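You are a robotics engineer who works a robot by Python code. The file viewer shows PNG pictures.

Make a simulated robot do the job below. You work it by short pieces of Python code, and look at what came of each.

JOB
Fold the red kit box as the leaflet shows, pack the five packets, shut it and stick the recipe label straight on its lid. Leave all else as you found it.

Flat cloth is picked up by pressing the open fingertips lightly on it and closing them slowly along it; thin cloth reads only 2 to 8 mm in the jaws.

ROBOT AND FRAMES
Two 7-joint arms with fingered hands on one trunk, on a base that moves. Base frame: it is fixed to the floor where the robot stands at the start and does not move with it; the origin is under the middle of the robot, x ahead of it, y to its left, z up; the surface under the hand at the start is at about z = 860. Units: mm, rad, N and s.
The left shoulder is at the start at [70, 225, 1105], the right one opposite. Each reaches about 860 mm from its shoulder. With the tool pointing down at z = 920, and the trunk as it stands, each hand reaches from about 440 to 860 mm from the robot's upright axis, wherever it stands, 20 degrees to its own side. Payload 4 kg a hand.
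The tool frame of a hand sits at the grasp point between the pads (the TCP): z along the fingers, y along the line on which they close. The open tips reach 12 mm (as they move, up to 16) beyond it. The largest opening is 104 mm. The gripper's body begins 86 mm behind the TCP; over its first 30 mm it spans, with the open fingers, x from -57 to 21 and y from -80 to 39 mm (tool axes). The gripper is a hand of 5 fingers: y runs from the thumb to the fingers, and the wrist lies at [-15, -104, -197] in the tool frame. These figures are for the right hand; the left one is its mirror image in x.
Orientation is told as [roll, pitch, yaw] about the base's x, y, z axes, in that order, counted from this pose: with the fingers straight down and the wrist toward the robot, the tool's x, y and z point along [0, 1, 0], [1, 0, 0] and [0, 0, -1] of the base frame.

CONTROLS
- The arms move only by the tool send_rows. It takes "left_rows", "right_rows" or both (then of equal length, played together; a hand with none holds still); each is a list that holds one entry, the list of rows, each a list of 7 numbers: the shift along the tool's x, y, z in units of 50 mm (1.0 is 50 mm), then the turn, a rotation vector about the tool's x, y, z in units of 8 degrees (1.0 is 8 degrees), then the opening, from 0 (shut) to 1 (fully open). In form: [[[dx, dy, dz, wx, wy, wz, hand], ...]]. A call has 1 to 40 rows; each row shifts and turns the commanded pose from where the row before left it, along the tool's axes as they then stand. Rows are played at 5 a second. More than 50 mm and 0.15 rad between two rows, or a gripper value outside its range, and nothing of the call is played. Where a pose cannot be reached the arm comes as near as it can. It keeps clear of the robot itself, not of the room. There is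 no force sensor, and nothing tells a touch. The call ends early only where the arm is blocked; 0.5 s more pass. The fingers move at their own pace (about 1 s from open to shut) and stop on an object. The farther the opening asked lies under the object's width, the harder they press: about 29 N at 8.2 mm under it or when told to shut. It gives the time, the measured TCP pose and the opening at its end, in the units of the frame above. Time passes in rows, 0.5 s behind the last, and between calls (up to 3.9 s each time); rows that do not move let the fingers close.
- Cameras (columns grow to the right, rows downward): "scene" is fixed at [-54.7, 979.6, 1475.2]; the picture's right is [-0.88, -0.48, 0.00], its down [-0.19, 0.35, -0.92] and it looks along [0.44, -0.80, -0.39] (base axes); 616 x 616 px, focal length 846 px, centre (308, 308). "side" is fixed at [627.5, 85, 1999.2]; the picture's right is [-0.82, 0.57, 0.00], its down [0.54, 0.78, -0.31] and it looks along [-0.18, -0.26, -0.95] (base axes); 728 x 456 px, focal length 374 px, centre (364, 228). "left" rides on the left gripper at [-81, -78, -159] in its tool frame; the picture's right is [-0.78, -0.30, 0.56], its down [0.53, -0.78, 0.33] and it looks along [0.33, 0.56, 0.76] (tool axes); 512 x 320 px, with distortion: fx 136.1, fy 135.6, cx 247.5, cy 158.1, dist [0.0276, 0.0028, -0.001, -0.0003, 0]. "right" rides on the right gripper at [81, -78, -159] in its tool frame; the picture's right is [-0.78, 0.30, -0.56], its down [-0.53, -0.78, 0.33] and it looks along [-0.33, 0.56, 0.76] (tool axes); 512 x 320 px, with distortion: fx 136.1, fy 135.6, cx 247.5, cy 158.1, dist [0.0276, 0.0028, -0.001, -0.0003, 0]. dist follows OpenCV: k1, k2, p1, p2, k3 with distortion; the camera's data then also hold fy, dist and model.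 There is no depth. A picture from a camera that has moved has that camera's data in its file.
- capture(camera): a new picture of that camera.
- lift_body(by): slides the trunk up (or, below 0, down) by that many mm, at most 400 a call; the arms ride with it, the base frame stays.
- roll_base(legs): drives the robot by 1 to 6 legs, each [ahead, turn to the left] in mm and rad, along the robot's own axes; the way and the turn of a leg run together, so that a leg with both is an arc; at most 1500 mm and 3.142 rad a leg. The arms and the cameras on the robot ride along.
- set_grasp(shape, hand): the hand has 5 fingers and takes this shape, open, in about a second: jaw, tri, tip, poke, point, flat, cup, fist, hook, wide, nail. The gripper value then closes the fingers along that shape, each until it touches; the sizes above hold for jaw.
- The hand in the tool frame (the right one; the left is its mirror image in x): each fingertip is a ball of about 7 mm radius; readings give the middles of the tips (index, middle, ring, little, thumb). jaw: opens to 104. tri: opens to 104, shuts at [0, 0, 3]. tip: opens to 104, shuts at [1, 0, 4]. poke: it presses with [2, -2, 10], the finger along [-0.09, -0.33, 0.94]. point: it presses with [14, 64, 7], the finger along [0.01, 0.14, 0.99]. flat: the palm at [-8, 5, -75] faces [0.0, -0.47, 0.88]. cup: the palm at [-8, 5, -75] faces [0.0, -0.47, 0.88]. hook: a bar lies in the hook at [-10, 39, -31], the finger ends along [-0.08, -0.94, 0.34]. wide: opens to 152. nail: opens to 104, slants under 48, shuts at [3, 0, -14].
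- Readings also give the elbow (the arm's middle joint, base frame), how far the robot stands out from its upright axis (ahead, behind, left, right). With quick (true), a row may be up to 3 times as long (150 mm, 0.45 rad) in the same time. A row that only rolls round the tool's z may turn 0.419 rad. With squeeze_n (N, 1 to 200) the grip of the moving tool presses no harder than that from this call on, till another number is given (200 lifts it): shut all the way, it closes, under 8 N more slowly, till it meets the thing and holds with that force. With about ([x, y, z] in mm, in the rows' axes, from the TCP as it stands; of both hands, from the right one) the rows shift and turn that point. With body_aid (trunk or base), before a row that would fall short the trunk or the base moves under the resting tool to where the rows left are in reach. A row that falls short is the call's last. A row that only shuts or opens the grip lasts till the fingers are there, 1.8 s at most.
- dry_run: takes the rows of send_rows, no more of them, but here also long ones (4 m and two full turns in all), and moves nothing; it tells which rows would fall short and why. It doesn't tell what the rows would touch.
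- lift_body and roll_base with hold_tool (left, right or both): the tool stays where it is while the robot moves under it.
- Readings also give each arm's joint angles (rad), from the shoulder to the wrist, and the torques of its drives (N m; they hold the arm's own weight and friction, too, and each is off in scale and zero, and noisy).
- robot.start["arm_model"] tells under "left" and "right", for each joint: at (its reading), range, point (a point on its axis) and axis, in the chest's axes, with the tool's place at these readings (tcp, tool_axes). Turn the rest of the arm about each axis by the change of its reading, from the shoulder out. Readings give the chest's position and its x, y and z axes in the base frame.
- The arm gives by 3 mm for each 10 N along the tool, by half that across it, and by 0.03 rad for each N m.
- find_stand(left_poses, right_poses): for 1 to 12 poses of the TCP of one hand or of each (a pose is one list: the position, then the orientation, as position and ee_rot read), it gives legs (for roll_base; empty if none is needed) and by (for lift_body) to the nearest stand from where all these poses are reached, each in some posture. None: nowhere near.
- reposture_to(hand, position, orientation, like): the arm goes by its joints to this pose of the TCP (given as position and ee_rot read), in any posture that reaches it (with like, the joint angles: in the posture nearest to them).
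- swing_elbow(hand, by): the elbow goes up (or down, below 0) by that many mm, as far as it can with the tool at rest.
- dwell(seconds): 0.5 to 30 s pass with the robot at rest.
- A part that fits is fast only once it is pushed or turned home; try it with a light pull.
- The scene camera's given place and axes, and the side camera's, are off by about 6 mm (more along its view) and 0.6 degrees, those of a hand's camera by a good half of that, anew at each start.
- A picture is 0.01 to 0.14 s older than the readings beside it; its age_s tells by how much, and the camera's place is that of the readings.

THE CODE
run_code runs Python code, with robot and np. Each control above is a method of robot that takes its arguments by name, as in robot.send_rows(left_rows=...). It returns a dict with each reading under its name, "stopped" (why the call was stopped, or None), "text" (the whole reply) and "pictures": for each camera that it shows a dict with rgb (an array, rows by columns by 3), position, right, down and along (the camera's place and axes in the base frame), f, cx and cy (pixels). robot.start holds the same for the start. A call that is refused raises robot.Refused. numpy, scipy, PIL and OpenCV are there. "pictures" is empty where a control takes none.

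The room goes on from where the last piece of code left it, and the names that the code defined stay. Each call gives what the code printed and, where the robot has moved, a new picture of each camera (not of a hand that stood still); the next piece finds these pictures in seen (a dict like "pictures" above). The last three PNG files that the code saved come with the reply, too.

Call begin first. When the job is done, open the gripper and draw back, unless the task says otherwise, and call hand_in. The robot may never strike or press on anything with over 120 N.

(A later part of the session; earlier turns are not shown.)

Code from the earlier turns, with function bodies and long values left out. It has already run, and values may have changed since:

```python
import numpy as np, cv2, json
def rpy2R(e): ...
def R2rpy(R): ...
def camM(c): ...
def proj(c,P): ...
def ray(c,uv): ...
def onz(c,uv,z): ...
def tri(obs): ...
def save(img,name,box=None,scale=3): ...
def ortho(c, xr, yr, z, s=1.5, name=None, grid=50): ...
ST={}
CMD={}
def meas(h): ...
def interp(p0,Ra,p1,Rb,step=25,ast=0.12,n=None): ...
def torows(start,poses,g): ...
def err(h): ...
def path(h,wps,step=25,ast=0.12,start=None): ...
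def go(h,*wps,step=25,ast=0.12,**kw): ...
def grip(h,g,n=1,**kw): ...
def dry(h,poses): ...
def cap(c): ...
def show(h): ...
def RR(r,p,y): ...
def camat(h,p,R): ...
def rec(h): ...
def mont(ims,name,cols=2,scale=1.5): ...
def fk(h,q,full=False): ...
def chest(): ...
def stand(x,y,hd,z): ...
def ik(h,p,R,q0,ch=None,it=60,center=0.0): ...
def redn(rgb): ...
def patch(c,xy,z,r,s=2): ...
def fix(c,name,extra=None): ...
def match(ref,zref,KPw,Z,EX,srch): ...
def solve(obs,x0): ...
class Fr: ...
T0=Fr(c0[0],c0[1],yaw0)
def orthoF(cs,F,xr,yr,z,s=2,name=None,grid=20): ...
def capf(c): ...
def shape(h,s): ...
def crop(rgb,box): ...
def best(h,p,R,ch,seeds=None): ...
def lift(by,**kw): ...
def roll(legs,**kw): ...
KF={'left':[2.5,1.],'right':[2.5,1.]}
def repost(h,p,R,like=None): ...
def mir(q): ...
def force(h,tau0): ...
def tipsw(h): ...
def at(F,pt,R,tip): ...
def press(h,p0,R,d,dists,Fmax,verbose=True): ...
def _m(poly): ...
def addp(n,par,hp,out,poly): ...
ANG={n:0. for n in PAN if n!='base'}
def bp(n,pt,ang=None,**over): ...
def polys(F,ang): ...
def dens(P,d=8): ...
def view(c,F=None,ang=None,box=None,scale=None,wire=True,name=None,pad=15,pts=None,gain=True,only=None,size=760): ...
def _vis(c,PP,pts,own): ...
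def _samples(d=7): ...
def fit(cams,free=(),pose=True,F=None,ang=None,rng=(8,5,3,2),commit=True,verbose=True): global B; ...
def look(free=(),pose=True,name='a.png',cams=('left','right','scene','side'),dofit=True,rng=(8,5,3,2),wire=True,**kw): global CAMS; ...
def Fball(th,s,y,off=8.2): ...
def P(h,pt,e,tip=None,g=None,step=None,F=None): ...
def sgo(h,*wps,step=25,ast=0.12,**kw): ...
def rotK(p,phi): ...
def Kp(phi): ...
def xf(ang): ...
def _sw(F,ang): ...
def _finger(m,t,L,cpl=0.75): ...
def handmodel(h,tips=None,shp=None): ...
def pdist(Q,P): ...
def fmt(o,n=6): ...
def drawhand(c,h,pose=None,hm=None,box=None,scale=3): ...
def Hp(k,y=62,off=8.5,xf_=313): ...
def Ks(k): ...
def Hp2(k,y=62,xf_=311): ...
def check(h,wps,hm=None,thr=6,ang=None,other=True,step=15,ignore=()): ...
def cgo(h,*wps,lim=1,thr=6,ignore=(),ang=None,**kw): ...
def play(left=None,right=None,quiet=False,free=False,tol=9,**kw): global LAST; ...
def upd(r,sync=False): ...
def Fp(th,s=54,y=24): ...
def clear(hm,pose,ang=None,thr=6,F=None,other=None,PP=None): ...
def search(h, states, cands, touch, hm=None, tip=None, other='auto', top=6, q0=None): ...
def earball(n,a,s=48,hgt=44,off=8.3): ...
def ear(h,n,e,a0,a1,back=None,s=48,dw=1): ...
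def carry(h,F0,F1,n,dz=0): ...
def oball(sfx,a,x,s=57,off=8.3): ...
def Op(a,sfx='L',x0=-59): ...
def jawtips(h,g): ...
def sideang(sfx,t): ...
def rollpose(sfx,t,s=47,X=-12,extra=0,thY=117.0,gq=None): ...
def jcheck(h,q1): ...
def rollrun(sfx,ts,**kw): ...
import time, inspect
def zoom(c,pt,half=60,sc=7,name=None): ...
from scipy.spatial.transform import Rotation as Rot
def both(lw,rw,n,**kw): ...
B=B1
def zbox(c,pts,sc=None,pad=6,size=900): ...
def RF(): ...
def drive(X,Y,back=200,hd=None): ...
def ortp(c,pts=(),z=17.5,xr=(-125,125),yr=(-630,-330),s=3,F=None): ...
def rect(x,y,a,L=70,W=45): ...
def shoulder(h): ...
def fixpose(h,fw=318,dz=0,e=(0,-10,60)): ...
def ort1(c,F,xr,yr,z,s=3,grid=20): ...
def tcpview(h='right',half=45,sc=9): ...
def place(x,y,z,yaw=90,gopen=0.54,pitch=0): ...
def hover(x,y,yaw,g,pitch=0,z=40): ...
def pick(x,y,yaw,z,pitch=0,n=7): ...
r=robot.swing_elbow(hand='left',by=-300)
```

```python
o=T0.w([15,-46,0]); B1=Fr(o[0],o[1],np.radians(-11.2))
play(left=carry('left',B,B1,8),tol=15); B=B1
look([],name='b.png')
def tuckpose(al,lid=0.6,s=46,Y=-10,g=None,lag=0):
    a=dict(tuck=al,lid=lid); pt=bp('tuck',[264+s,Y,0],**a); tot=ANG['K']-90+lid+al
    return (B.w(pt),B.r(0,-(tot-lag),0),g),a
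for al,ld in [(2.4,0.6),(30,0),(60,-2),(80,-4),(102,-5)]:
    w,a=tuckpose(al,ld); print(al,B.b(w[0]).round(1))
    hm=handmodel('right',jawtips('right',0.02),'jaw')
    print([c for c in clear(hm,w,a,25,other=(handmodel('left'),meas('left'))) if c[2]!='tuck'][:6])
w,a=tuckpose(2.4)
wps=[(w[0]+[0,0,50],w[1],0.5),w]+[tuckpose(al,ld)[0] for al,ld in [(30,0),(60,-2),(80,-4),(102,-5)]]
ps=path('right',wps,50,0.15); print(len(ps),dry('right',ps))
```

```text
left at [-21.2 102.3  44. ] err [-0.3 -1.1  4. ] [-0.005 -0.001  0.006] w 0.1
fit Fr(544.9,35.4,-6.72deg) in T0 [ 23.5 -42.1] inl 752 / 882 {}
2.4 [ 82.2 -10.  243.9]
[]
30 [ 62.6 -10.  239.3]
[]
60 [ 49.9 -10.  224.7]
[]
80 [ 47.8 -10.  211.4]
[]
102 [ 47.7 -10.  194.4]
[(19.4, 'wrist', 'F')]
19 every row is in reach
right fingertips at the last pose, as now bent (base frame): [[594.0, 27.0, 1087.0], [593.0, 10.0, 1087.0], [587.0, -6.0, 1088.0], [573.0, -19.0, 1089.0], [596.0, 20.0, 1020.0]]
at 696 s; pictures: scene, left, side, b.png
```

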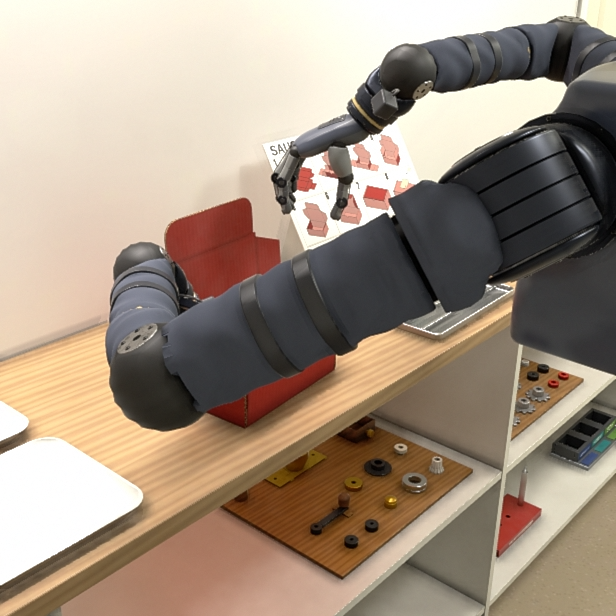

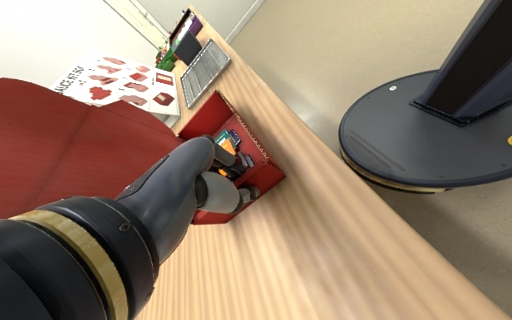

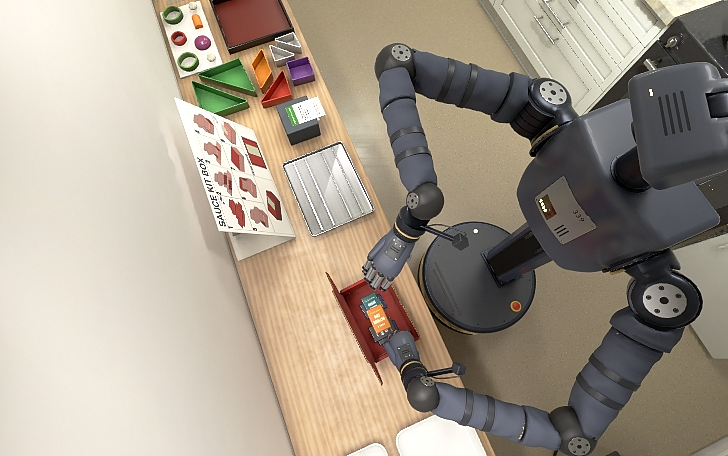

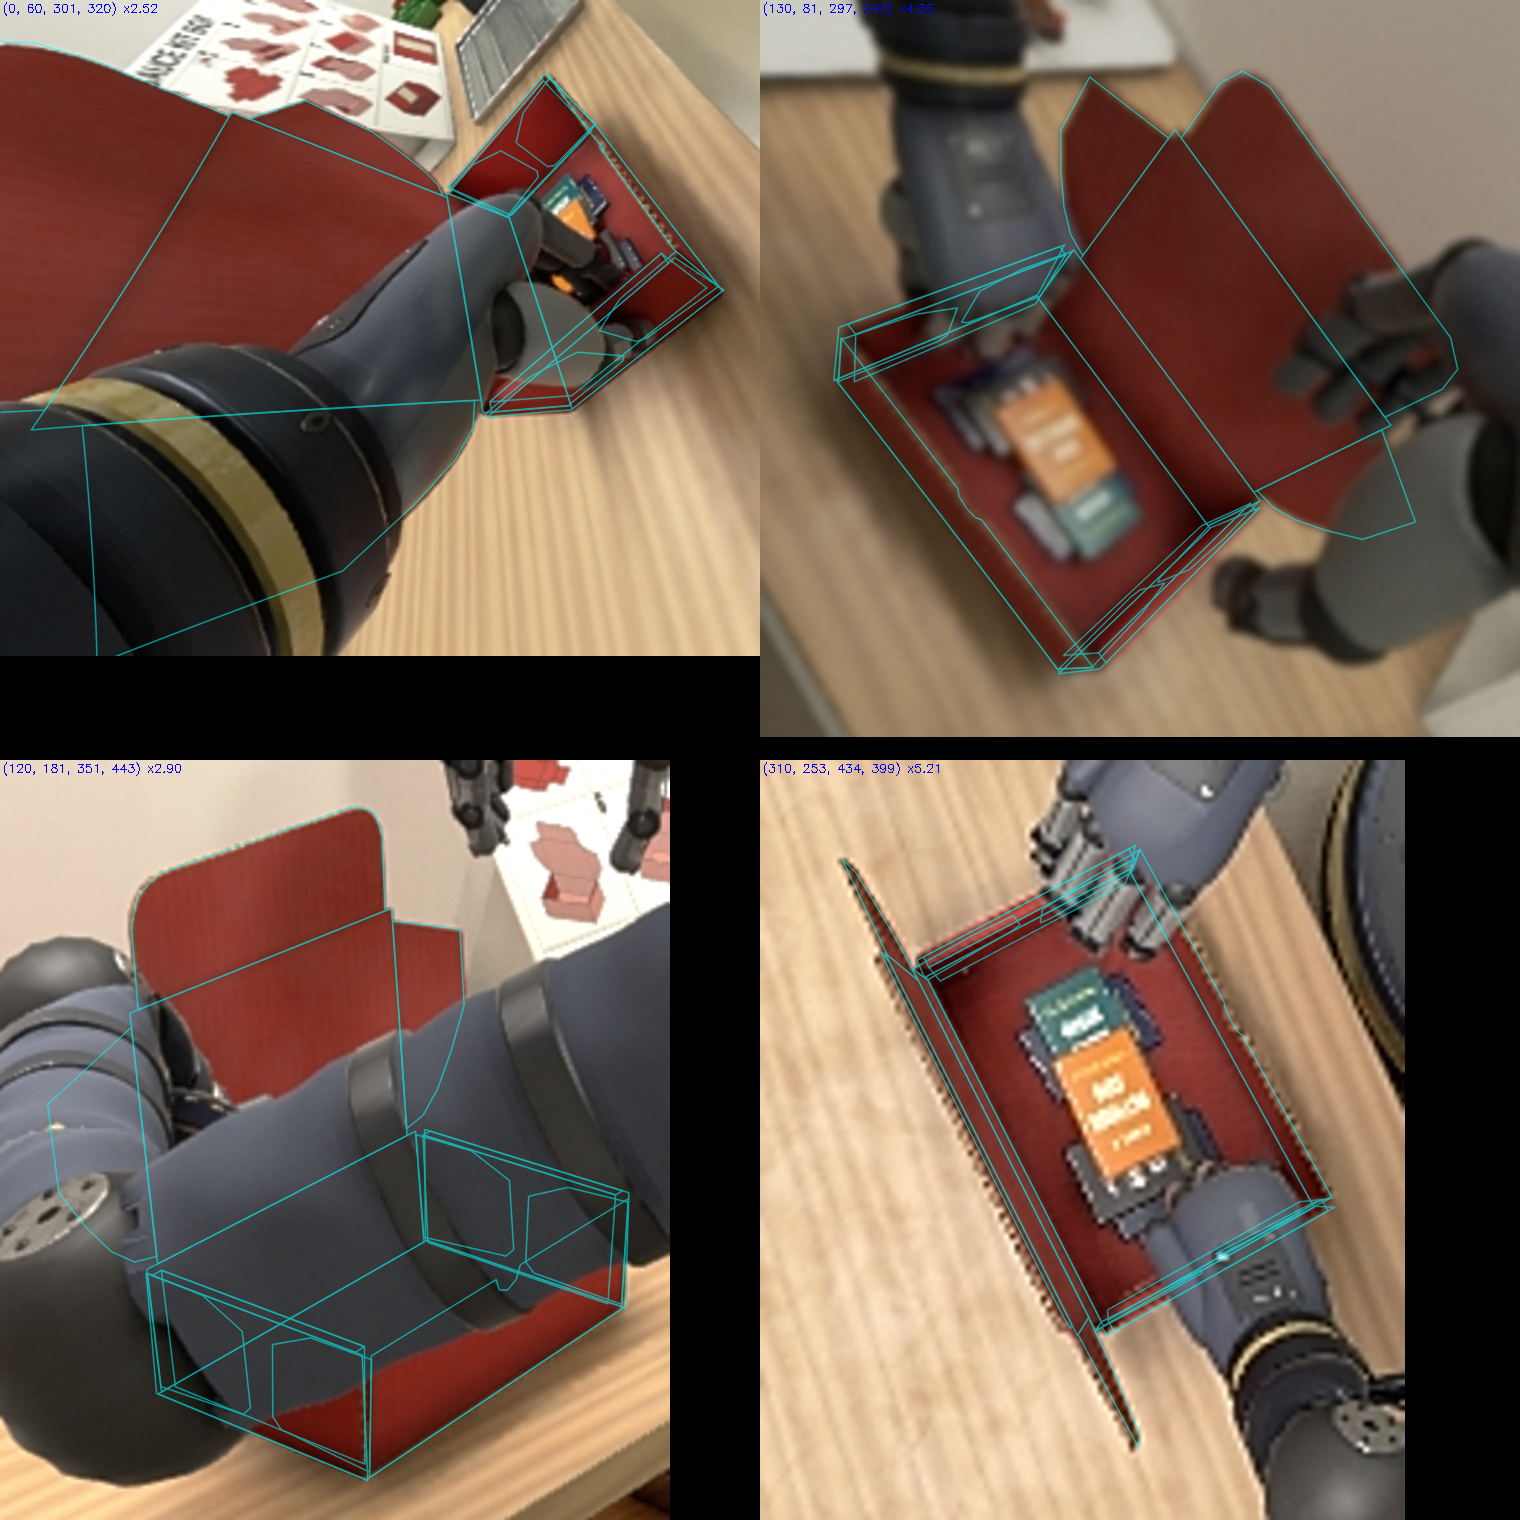

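```python
p,R=CMD['left']; go('left',(p,Rot.from_euler('z',5,degrees=True).as_matrix()@R,0.0),tol=15,ast=0.03)
shape('right','tri'); grip('right',0.45)
w,a=tuckpose(2.4)
cgo('right',(B.w([0,-30,305]),B.r(0,0,10),0.45),(w[0]+[0,0,55],w[1],0.45),free=True)
look(['K'],name='b.png')
w,a=tuckpose(2.4)
go('right',(w[0]+[0,0,30],w[1],0.45),free=True)
go('right',(w[0],w[1],0.45),free=True,step=12)
print([B.b(t).round(1) for t in tipsw('right')],np.round(ST['right_joint angles'],2))
look([],name='b.png')
```

```text
left at [-21.5 103.4  45.7] err [-0.9 -0.   5.7] [-0.001 -0.005 -0.005] w 0.1
right at [-51.4 -59.9 268.4] err [-1.1  0.1 -0.8] [ 0.    -0.002 -0.001] w 46.5
right clearance: ok
right at [ 80.7  -8.3 299.9] err [-1.5  1.7  1. ] [0.002 0.    0.004] w 46.5
fit Fr(545.5,35.2,-6.78deg) in T0 [ 24.1 -42.1] inl 670 / 781 {'K': (np.float64(85.4), 46, 46)}
right at [ 83.7 -10.8 273.3] err [ 1.1 -0.8 -0.6] [-0.001  0.002 -0.003] w 46.5
right at [ 82.3  -9.7 243.5] err [-0.3  0.4 -0.4] [-0.001 -0.001 -0.001] w 46.5
[array([112.5,  -0.5, 238.6]), array([112.1, -18.4, 238.8]), array([ 75.7, -34.7, 300.1]), array([ 76.1, -46.8, 306.6]), array([ 51.1,  -9.2, 242.1])] [ 1.7   0.21 -1.7   1.38  1.15 -1.22  1.19]
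fit Fr(545.8,34.8,-6.86deg) in T0 [ 24.5 -42.5] inl 678 / 807 {}
at 704 s; pictures: scene, right, left, side, b.png
```

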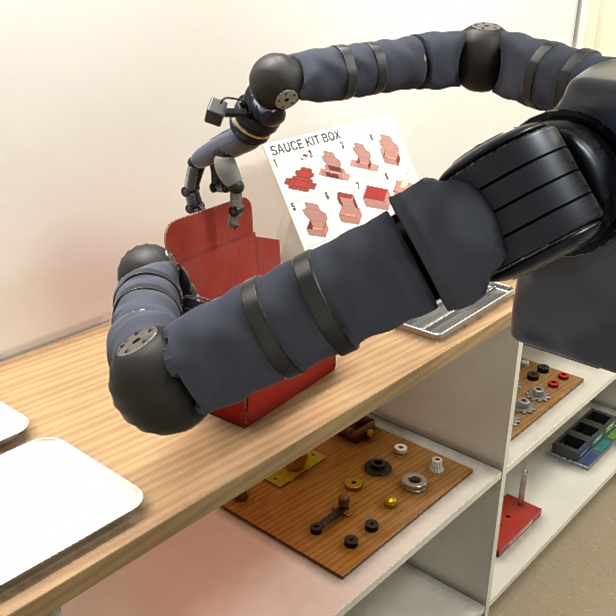

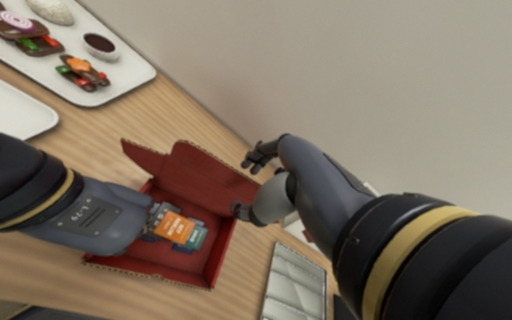

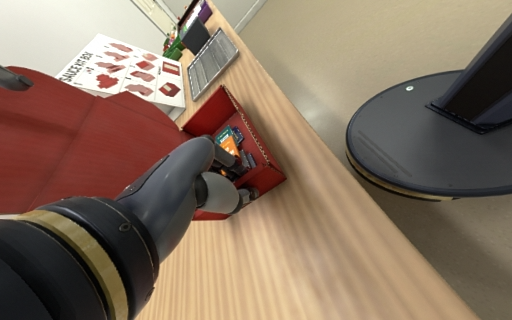

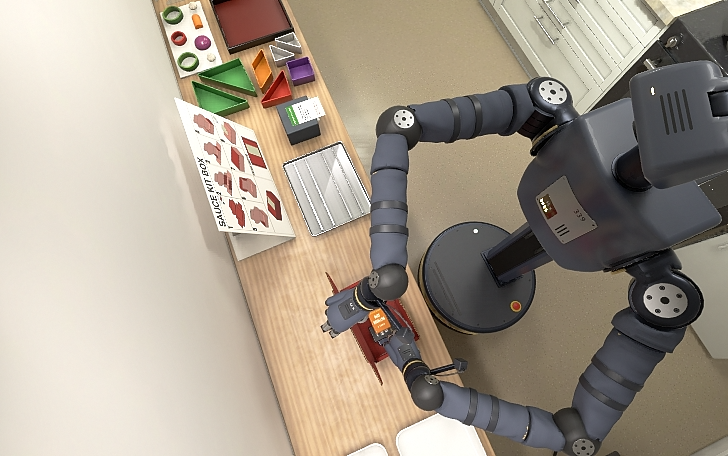

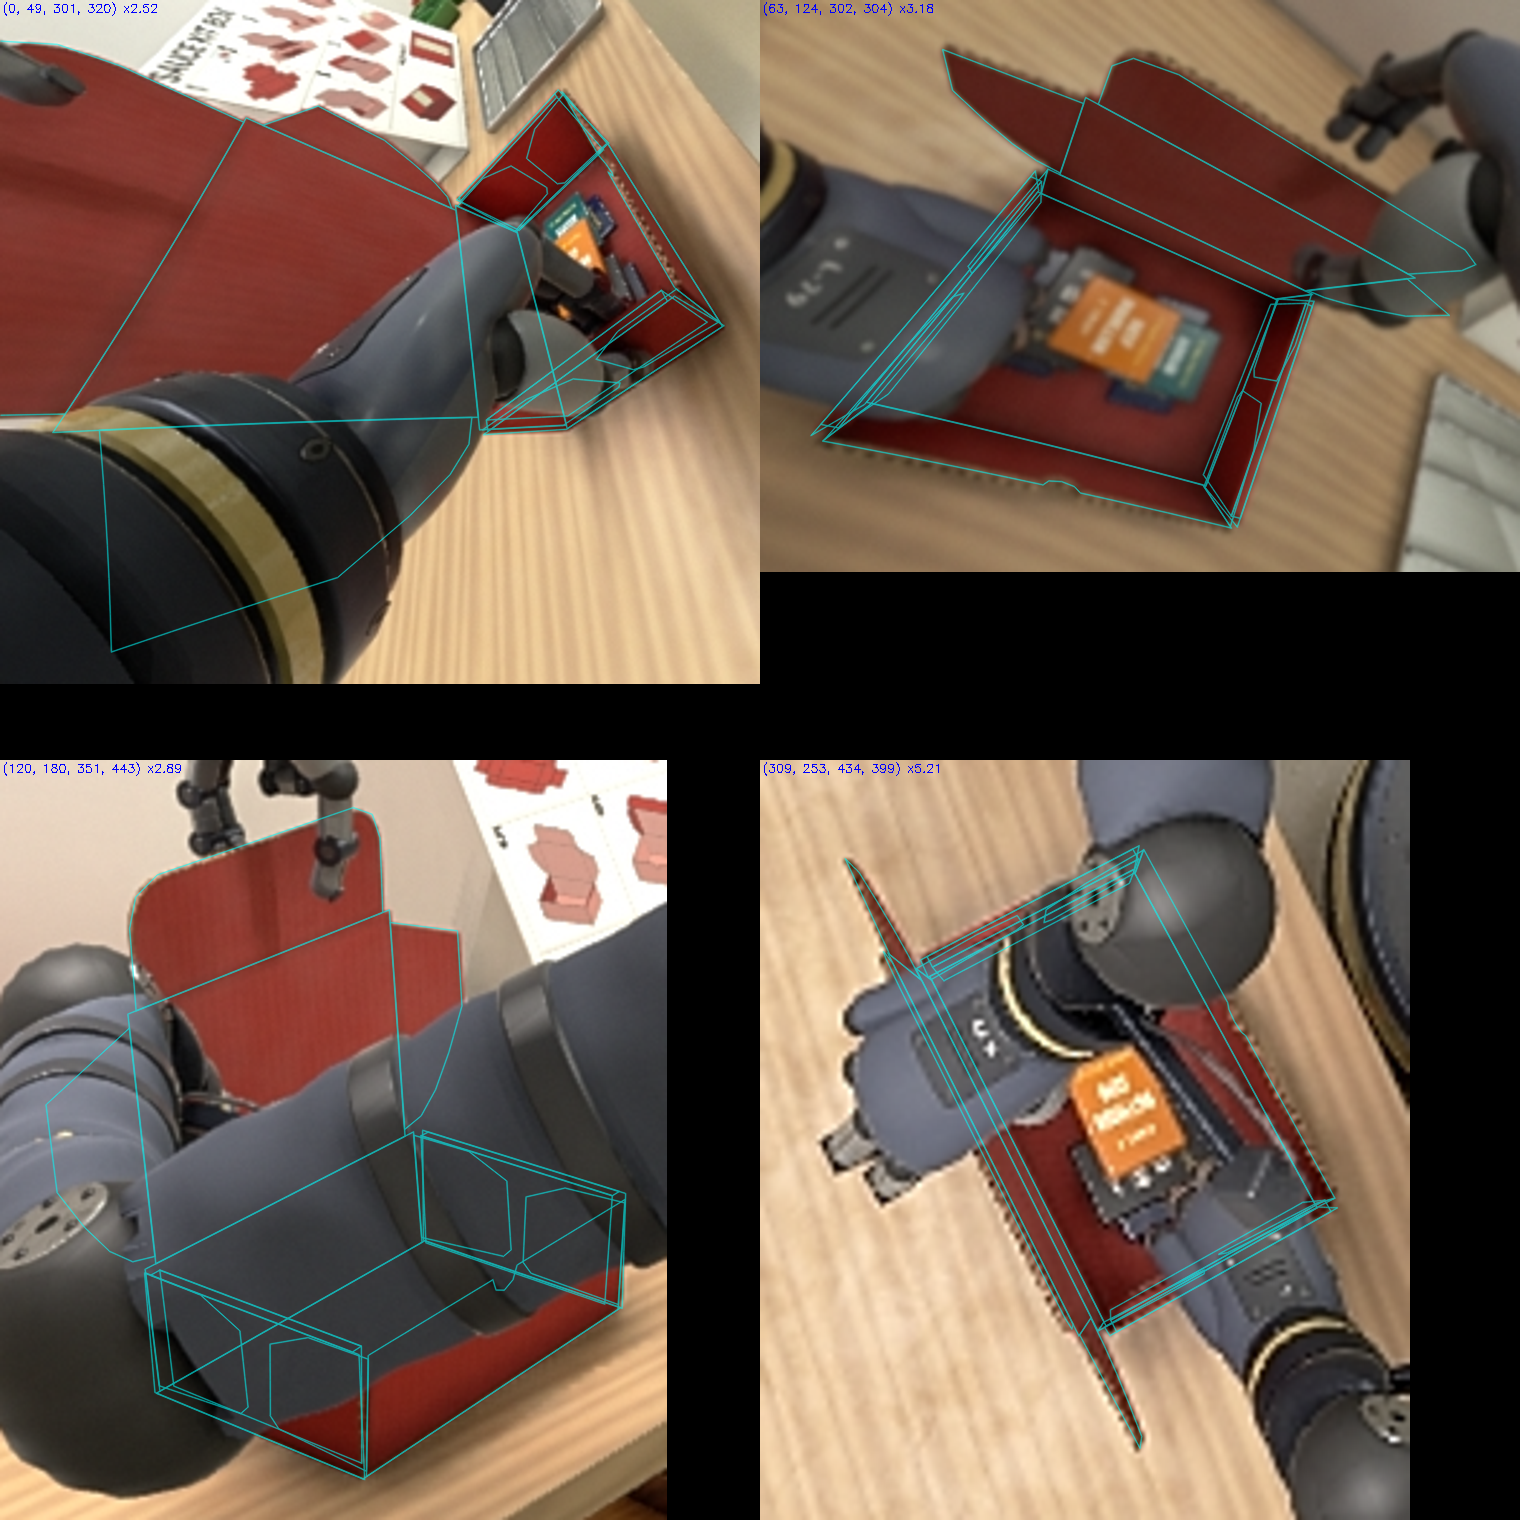

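```python
grip('right',0.0,4,squeeze_n=22)
ws=[tuckpose(al,0.6-al/20,g=0.0,lag=-min(8,al-2.4))[0] for al in np.arange(6,46.1,4)]
play(right=ws); ANG.update(tuck=45,lid=0)
look(['tuck','lid'],name='b.png'); print(np.round(ST['right_joint angles'],2))
```

```text
right at [ 82.4  -9.4 243.1] err [ 0.2  0.1 -0.7] [-0.003 -0.001 -0.002] w 0.0
right at [ 55.8  -8.8 238.3] err [-1.3  1.1  5.5] [ 0.005 -0.001  0.001] w 0.0
fit Fr(548.0,34.4,-5.63deg) in T0 [ 26.7 -42.5] inl 622 / 754 {'tuck': (np.float64(29.8), 164, 191), 'lid': (np.float64(4.8), 0, 0)}
[ 1.56  0.27 -2.    1.87 -0.07 -1.51  1.97]
at 709 s; pictures: scene, right, side, b.png
```

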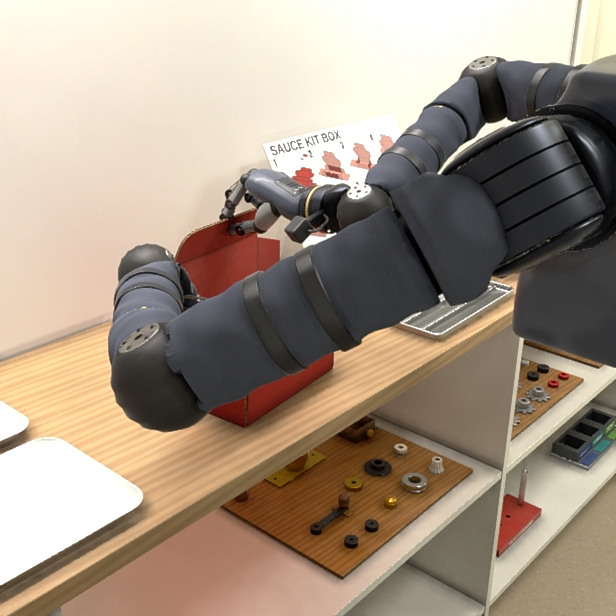

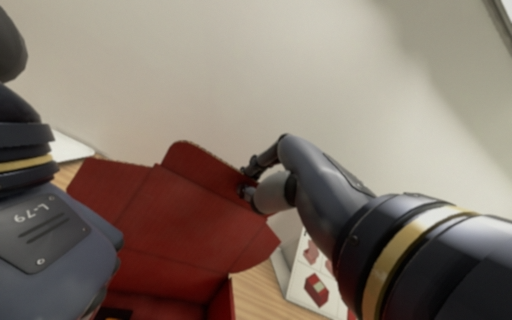

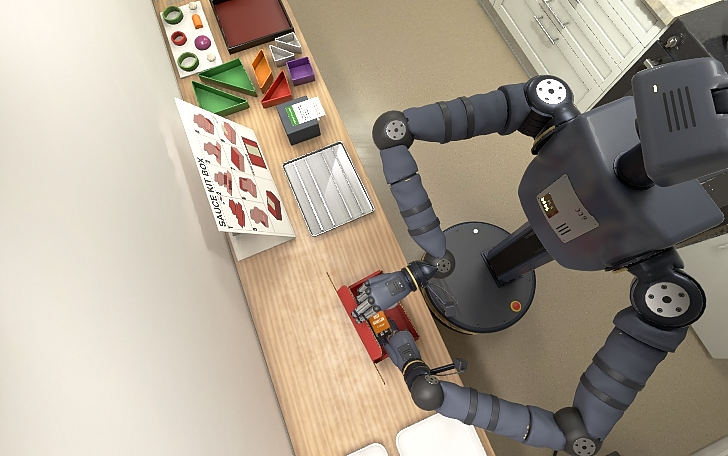

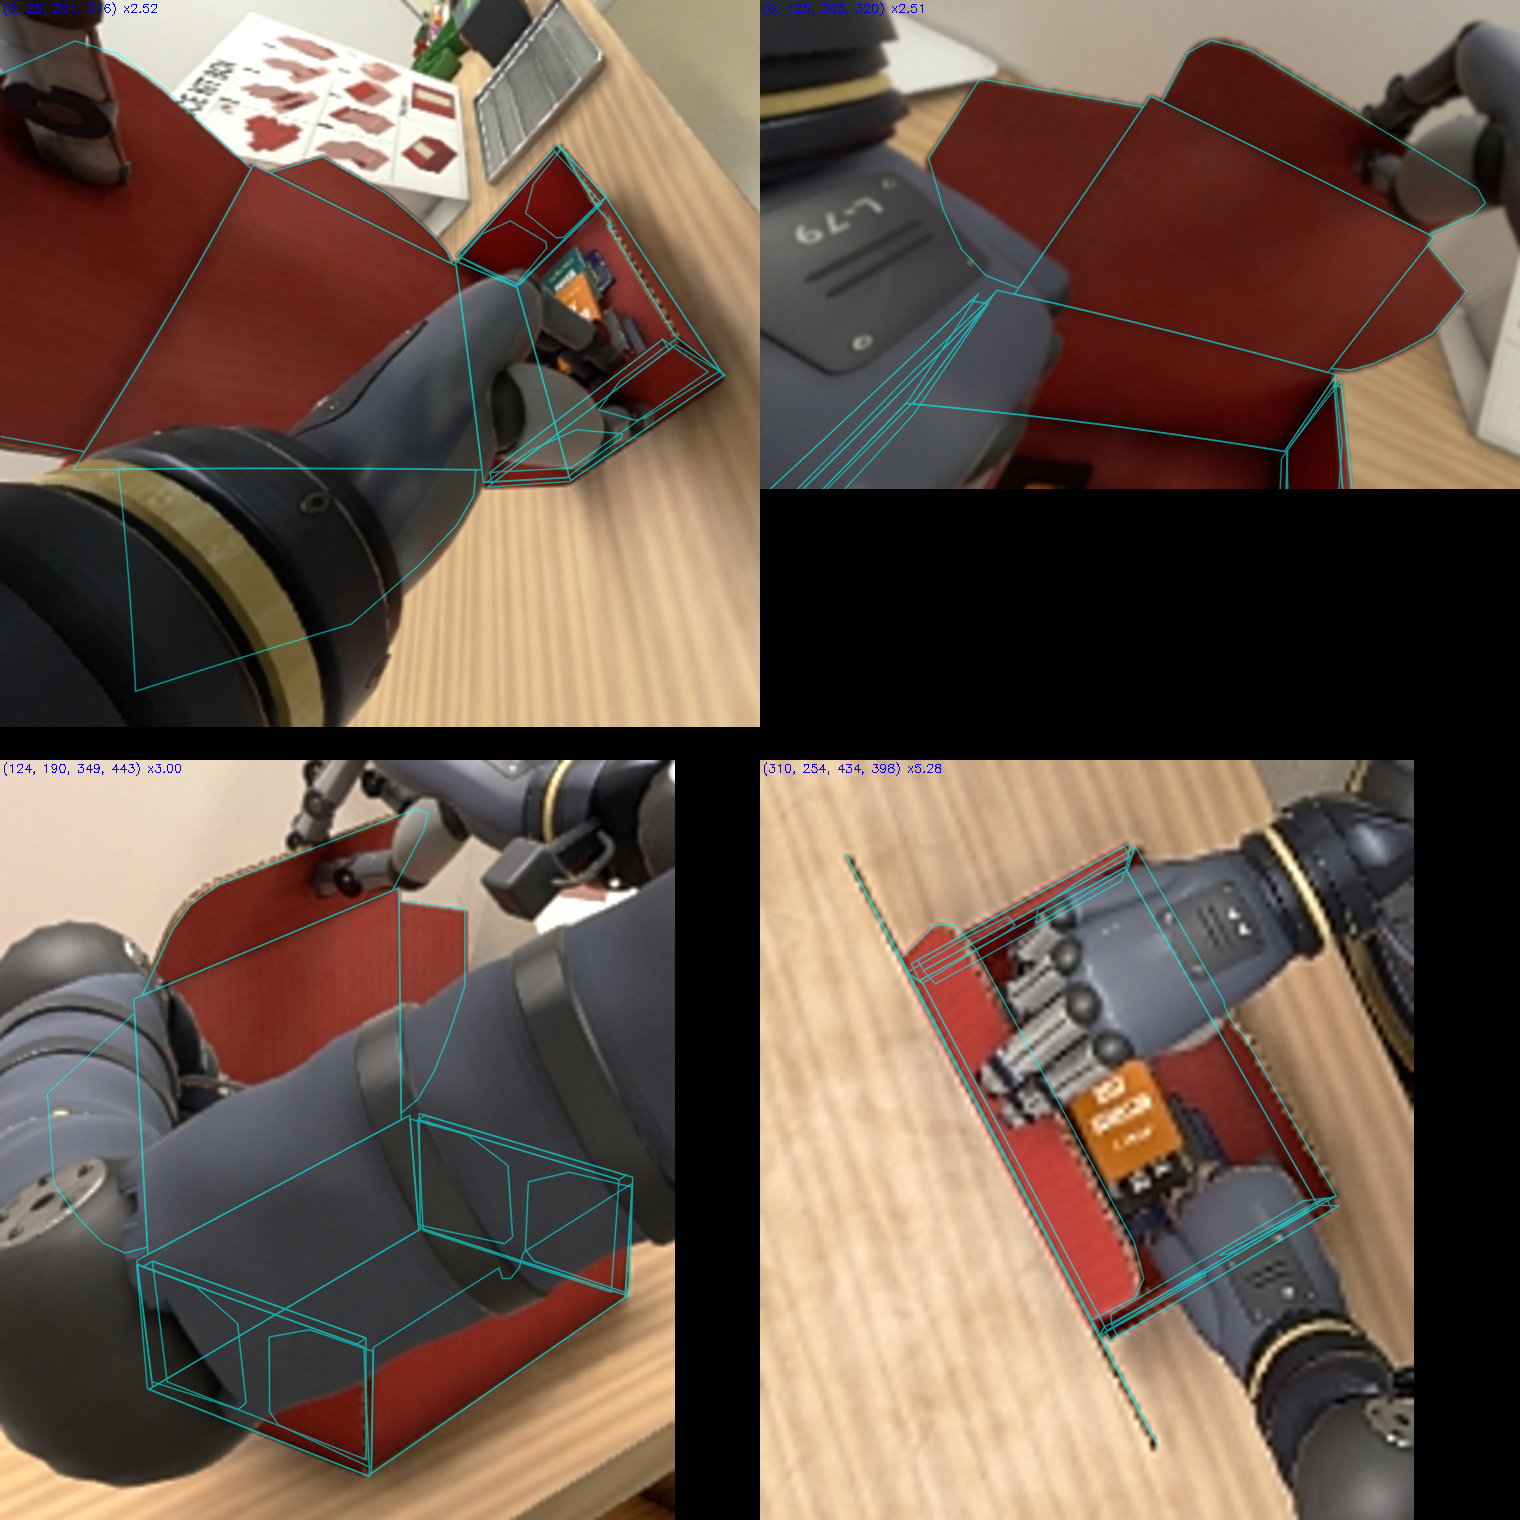

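```python
ws=[tuckpose(al,0,g=0.0,lag=np.interp(al,[46,70],[-6,0]))[0] for al in np.arange(50,78.1,4)]
play(right=ws); ANG.update(tuck=72,lid=0)
look(['tuck','lid'],name='b.png'); print(np.round(ST['right_joint angles'],2))
```

```text
right at [ 38.1  -9.1 214.8] err [-0.5  0.9  3.9] [ 0.004 -0.006  0.002] w 0.0
fit Fr(547.4,34.8,-5.81deg) in T0 [ 26.1 -42.2] inl 587 / 705 {'tuck': (np.float64(73.3), 192, 213), 'lid': (np.float64(1.5), 0, 0)}
[ 1.33  0.21 -2.13  1.71 -0.68 -1.75  2.1 ]
at 711 s; pictures: scene, right, side, b.png
```

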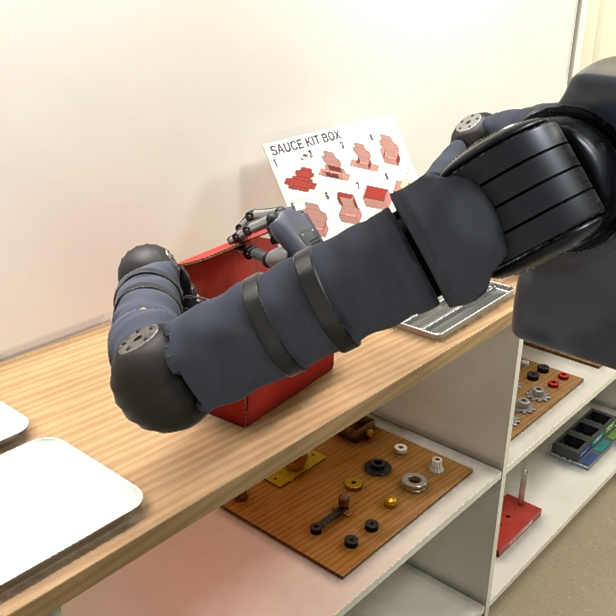

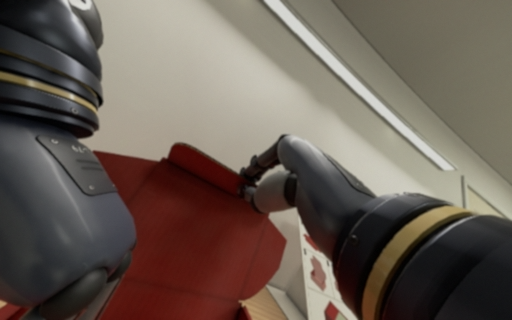

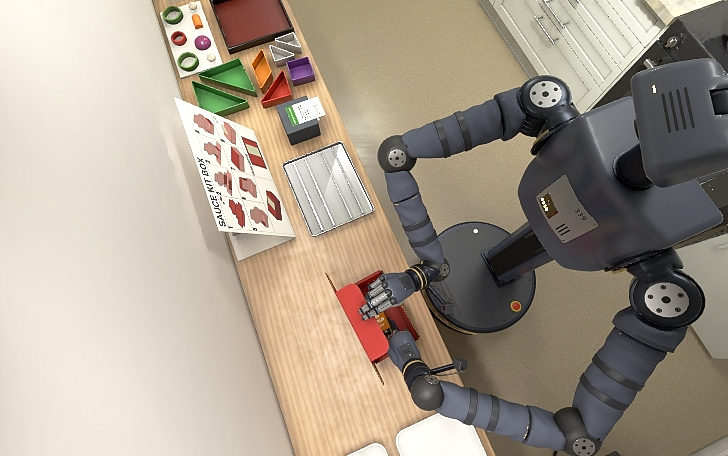

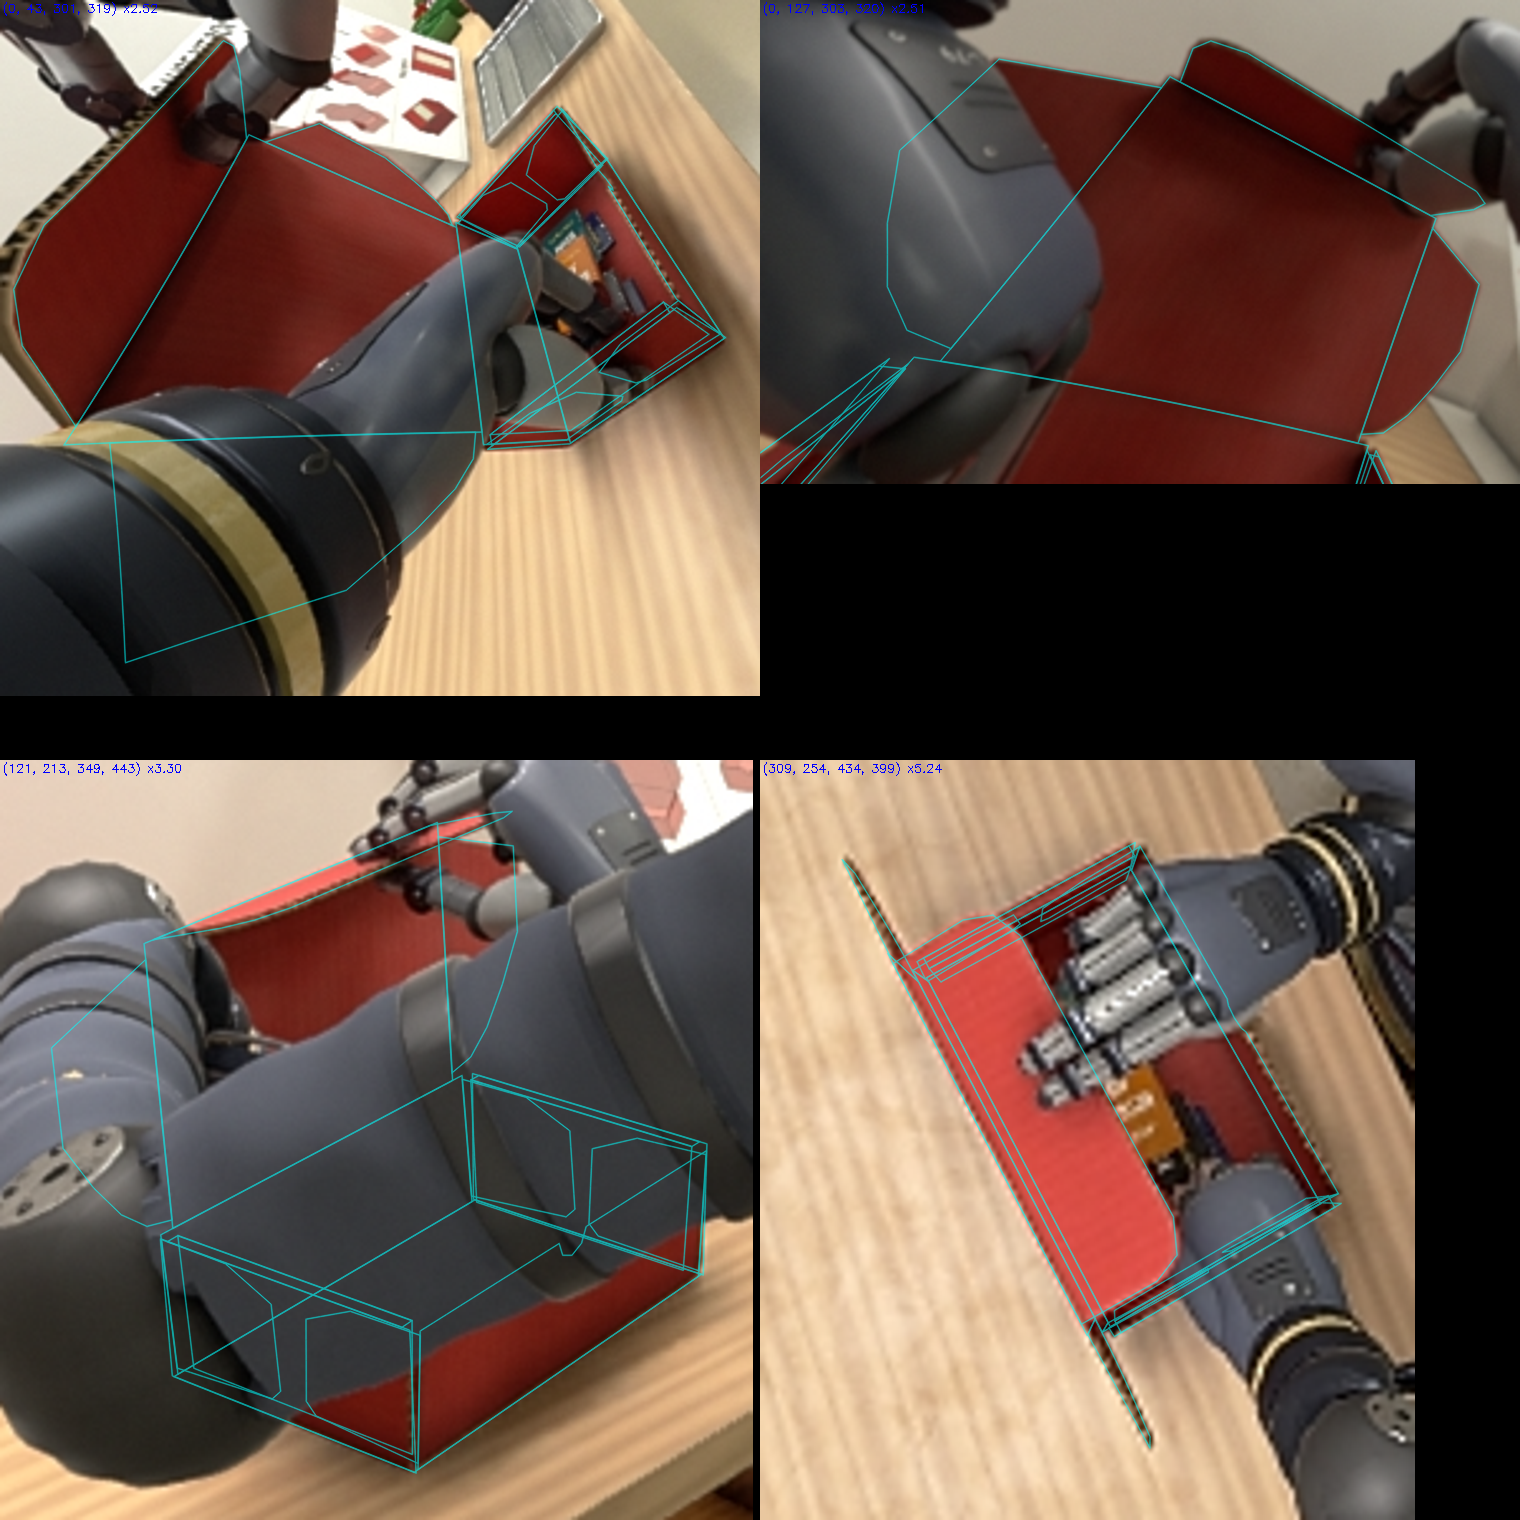

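```python
ws=[tuckpose(al,-(al-78)/8,g=0.0,lag=np.interp(al,[78,104],[0,12]))[0] for al in np.arange(82,104.1,3.6)]
for w in ws[-1:]:
    print([c for c in clear(handmodel('right'),w,dict(tuck=100,lid=-3),30,other=(handmodel('left'),meas('left'))) if c[2]!='tuck'][:6])
print(dry('right',ws)[:30])
play(right=ws); ANG.update(tuck=98,lid=-2)
look(['tuck','lid'],name='a.png'); print(np.round(ST['right_joint angles'],2))
ws=[tuckpose(al,0,g=0.0,lag=np.interp(al,[70,104],[0,12]))[0] for al in np.arange(98,67,-5)]
play(right=ws); grip('right',0.45,3)
ANG.update(tuck=68,lid=0)
look(['tuck','lid'],name='b.png')
```

```text
[]
every row is in reach
right fi
right at [ 42.4  -9.8 196.3] err [-1.8  0.2  4. ] [ 0.007 -0.014  0.   ] w 0.0
fit Fr(547.4,34.9,-5.85deg) in T0 [ 26.  -42.1] inl 545 / 709 {'tuck': (np.float64(99.3), 142, 194), 'lid': (np.float64(-1.6), 0, 0)}
[ 1.11  0.21 -2.    1.49 -1.03 -1.7   2.11]
right at [ 41.7 -11.8 217.7] err [ 0.2 -1.8 -0.7] [-0.001 -0.002 -0.002] w 0.0
right at [ 41.6  -9.9 217.2] err [ 0.1  0.1 -1.2] [ 0.001 -0.005  0.   ] w 47.6
fit Fr(548.1,34.6,-5.67deg) in T0 [ 26.8 -42.3] inl 605 / 709 {'tuck': (np.float64(67.9), 167, 200), 'lid': (np.float64(0.8), 0, 0)}
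at 717 s; pictures: scene, right, side, a.png, b.png
```

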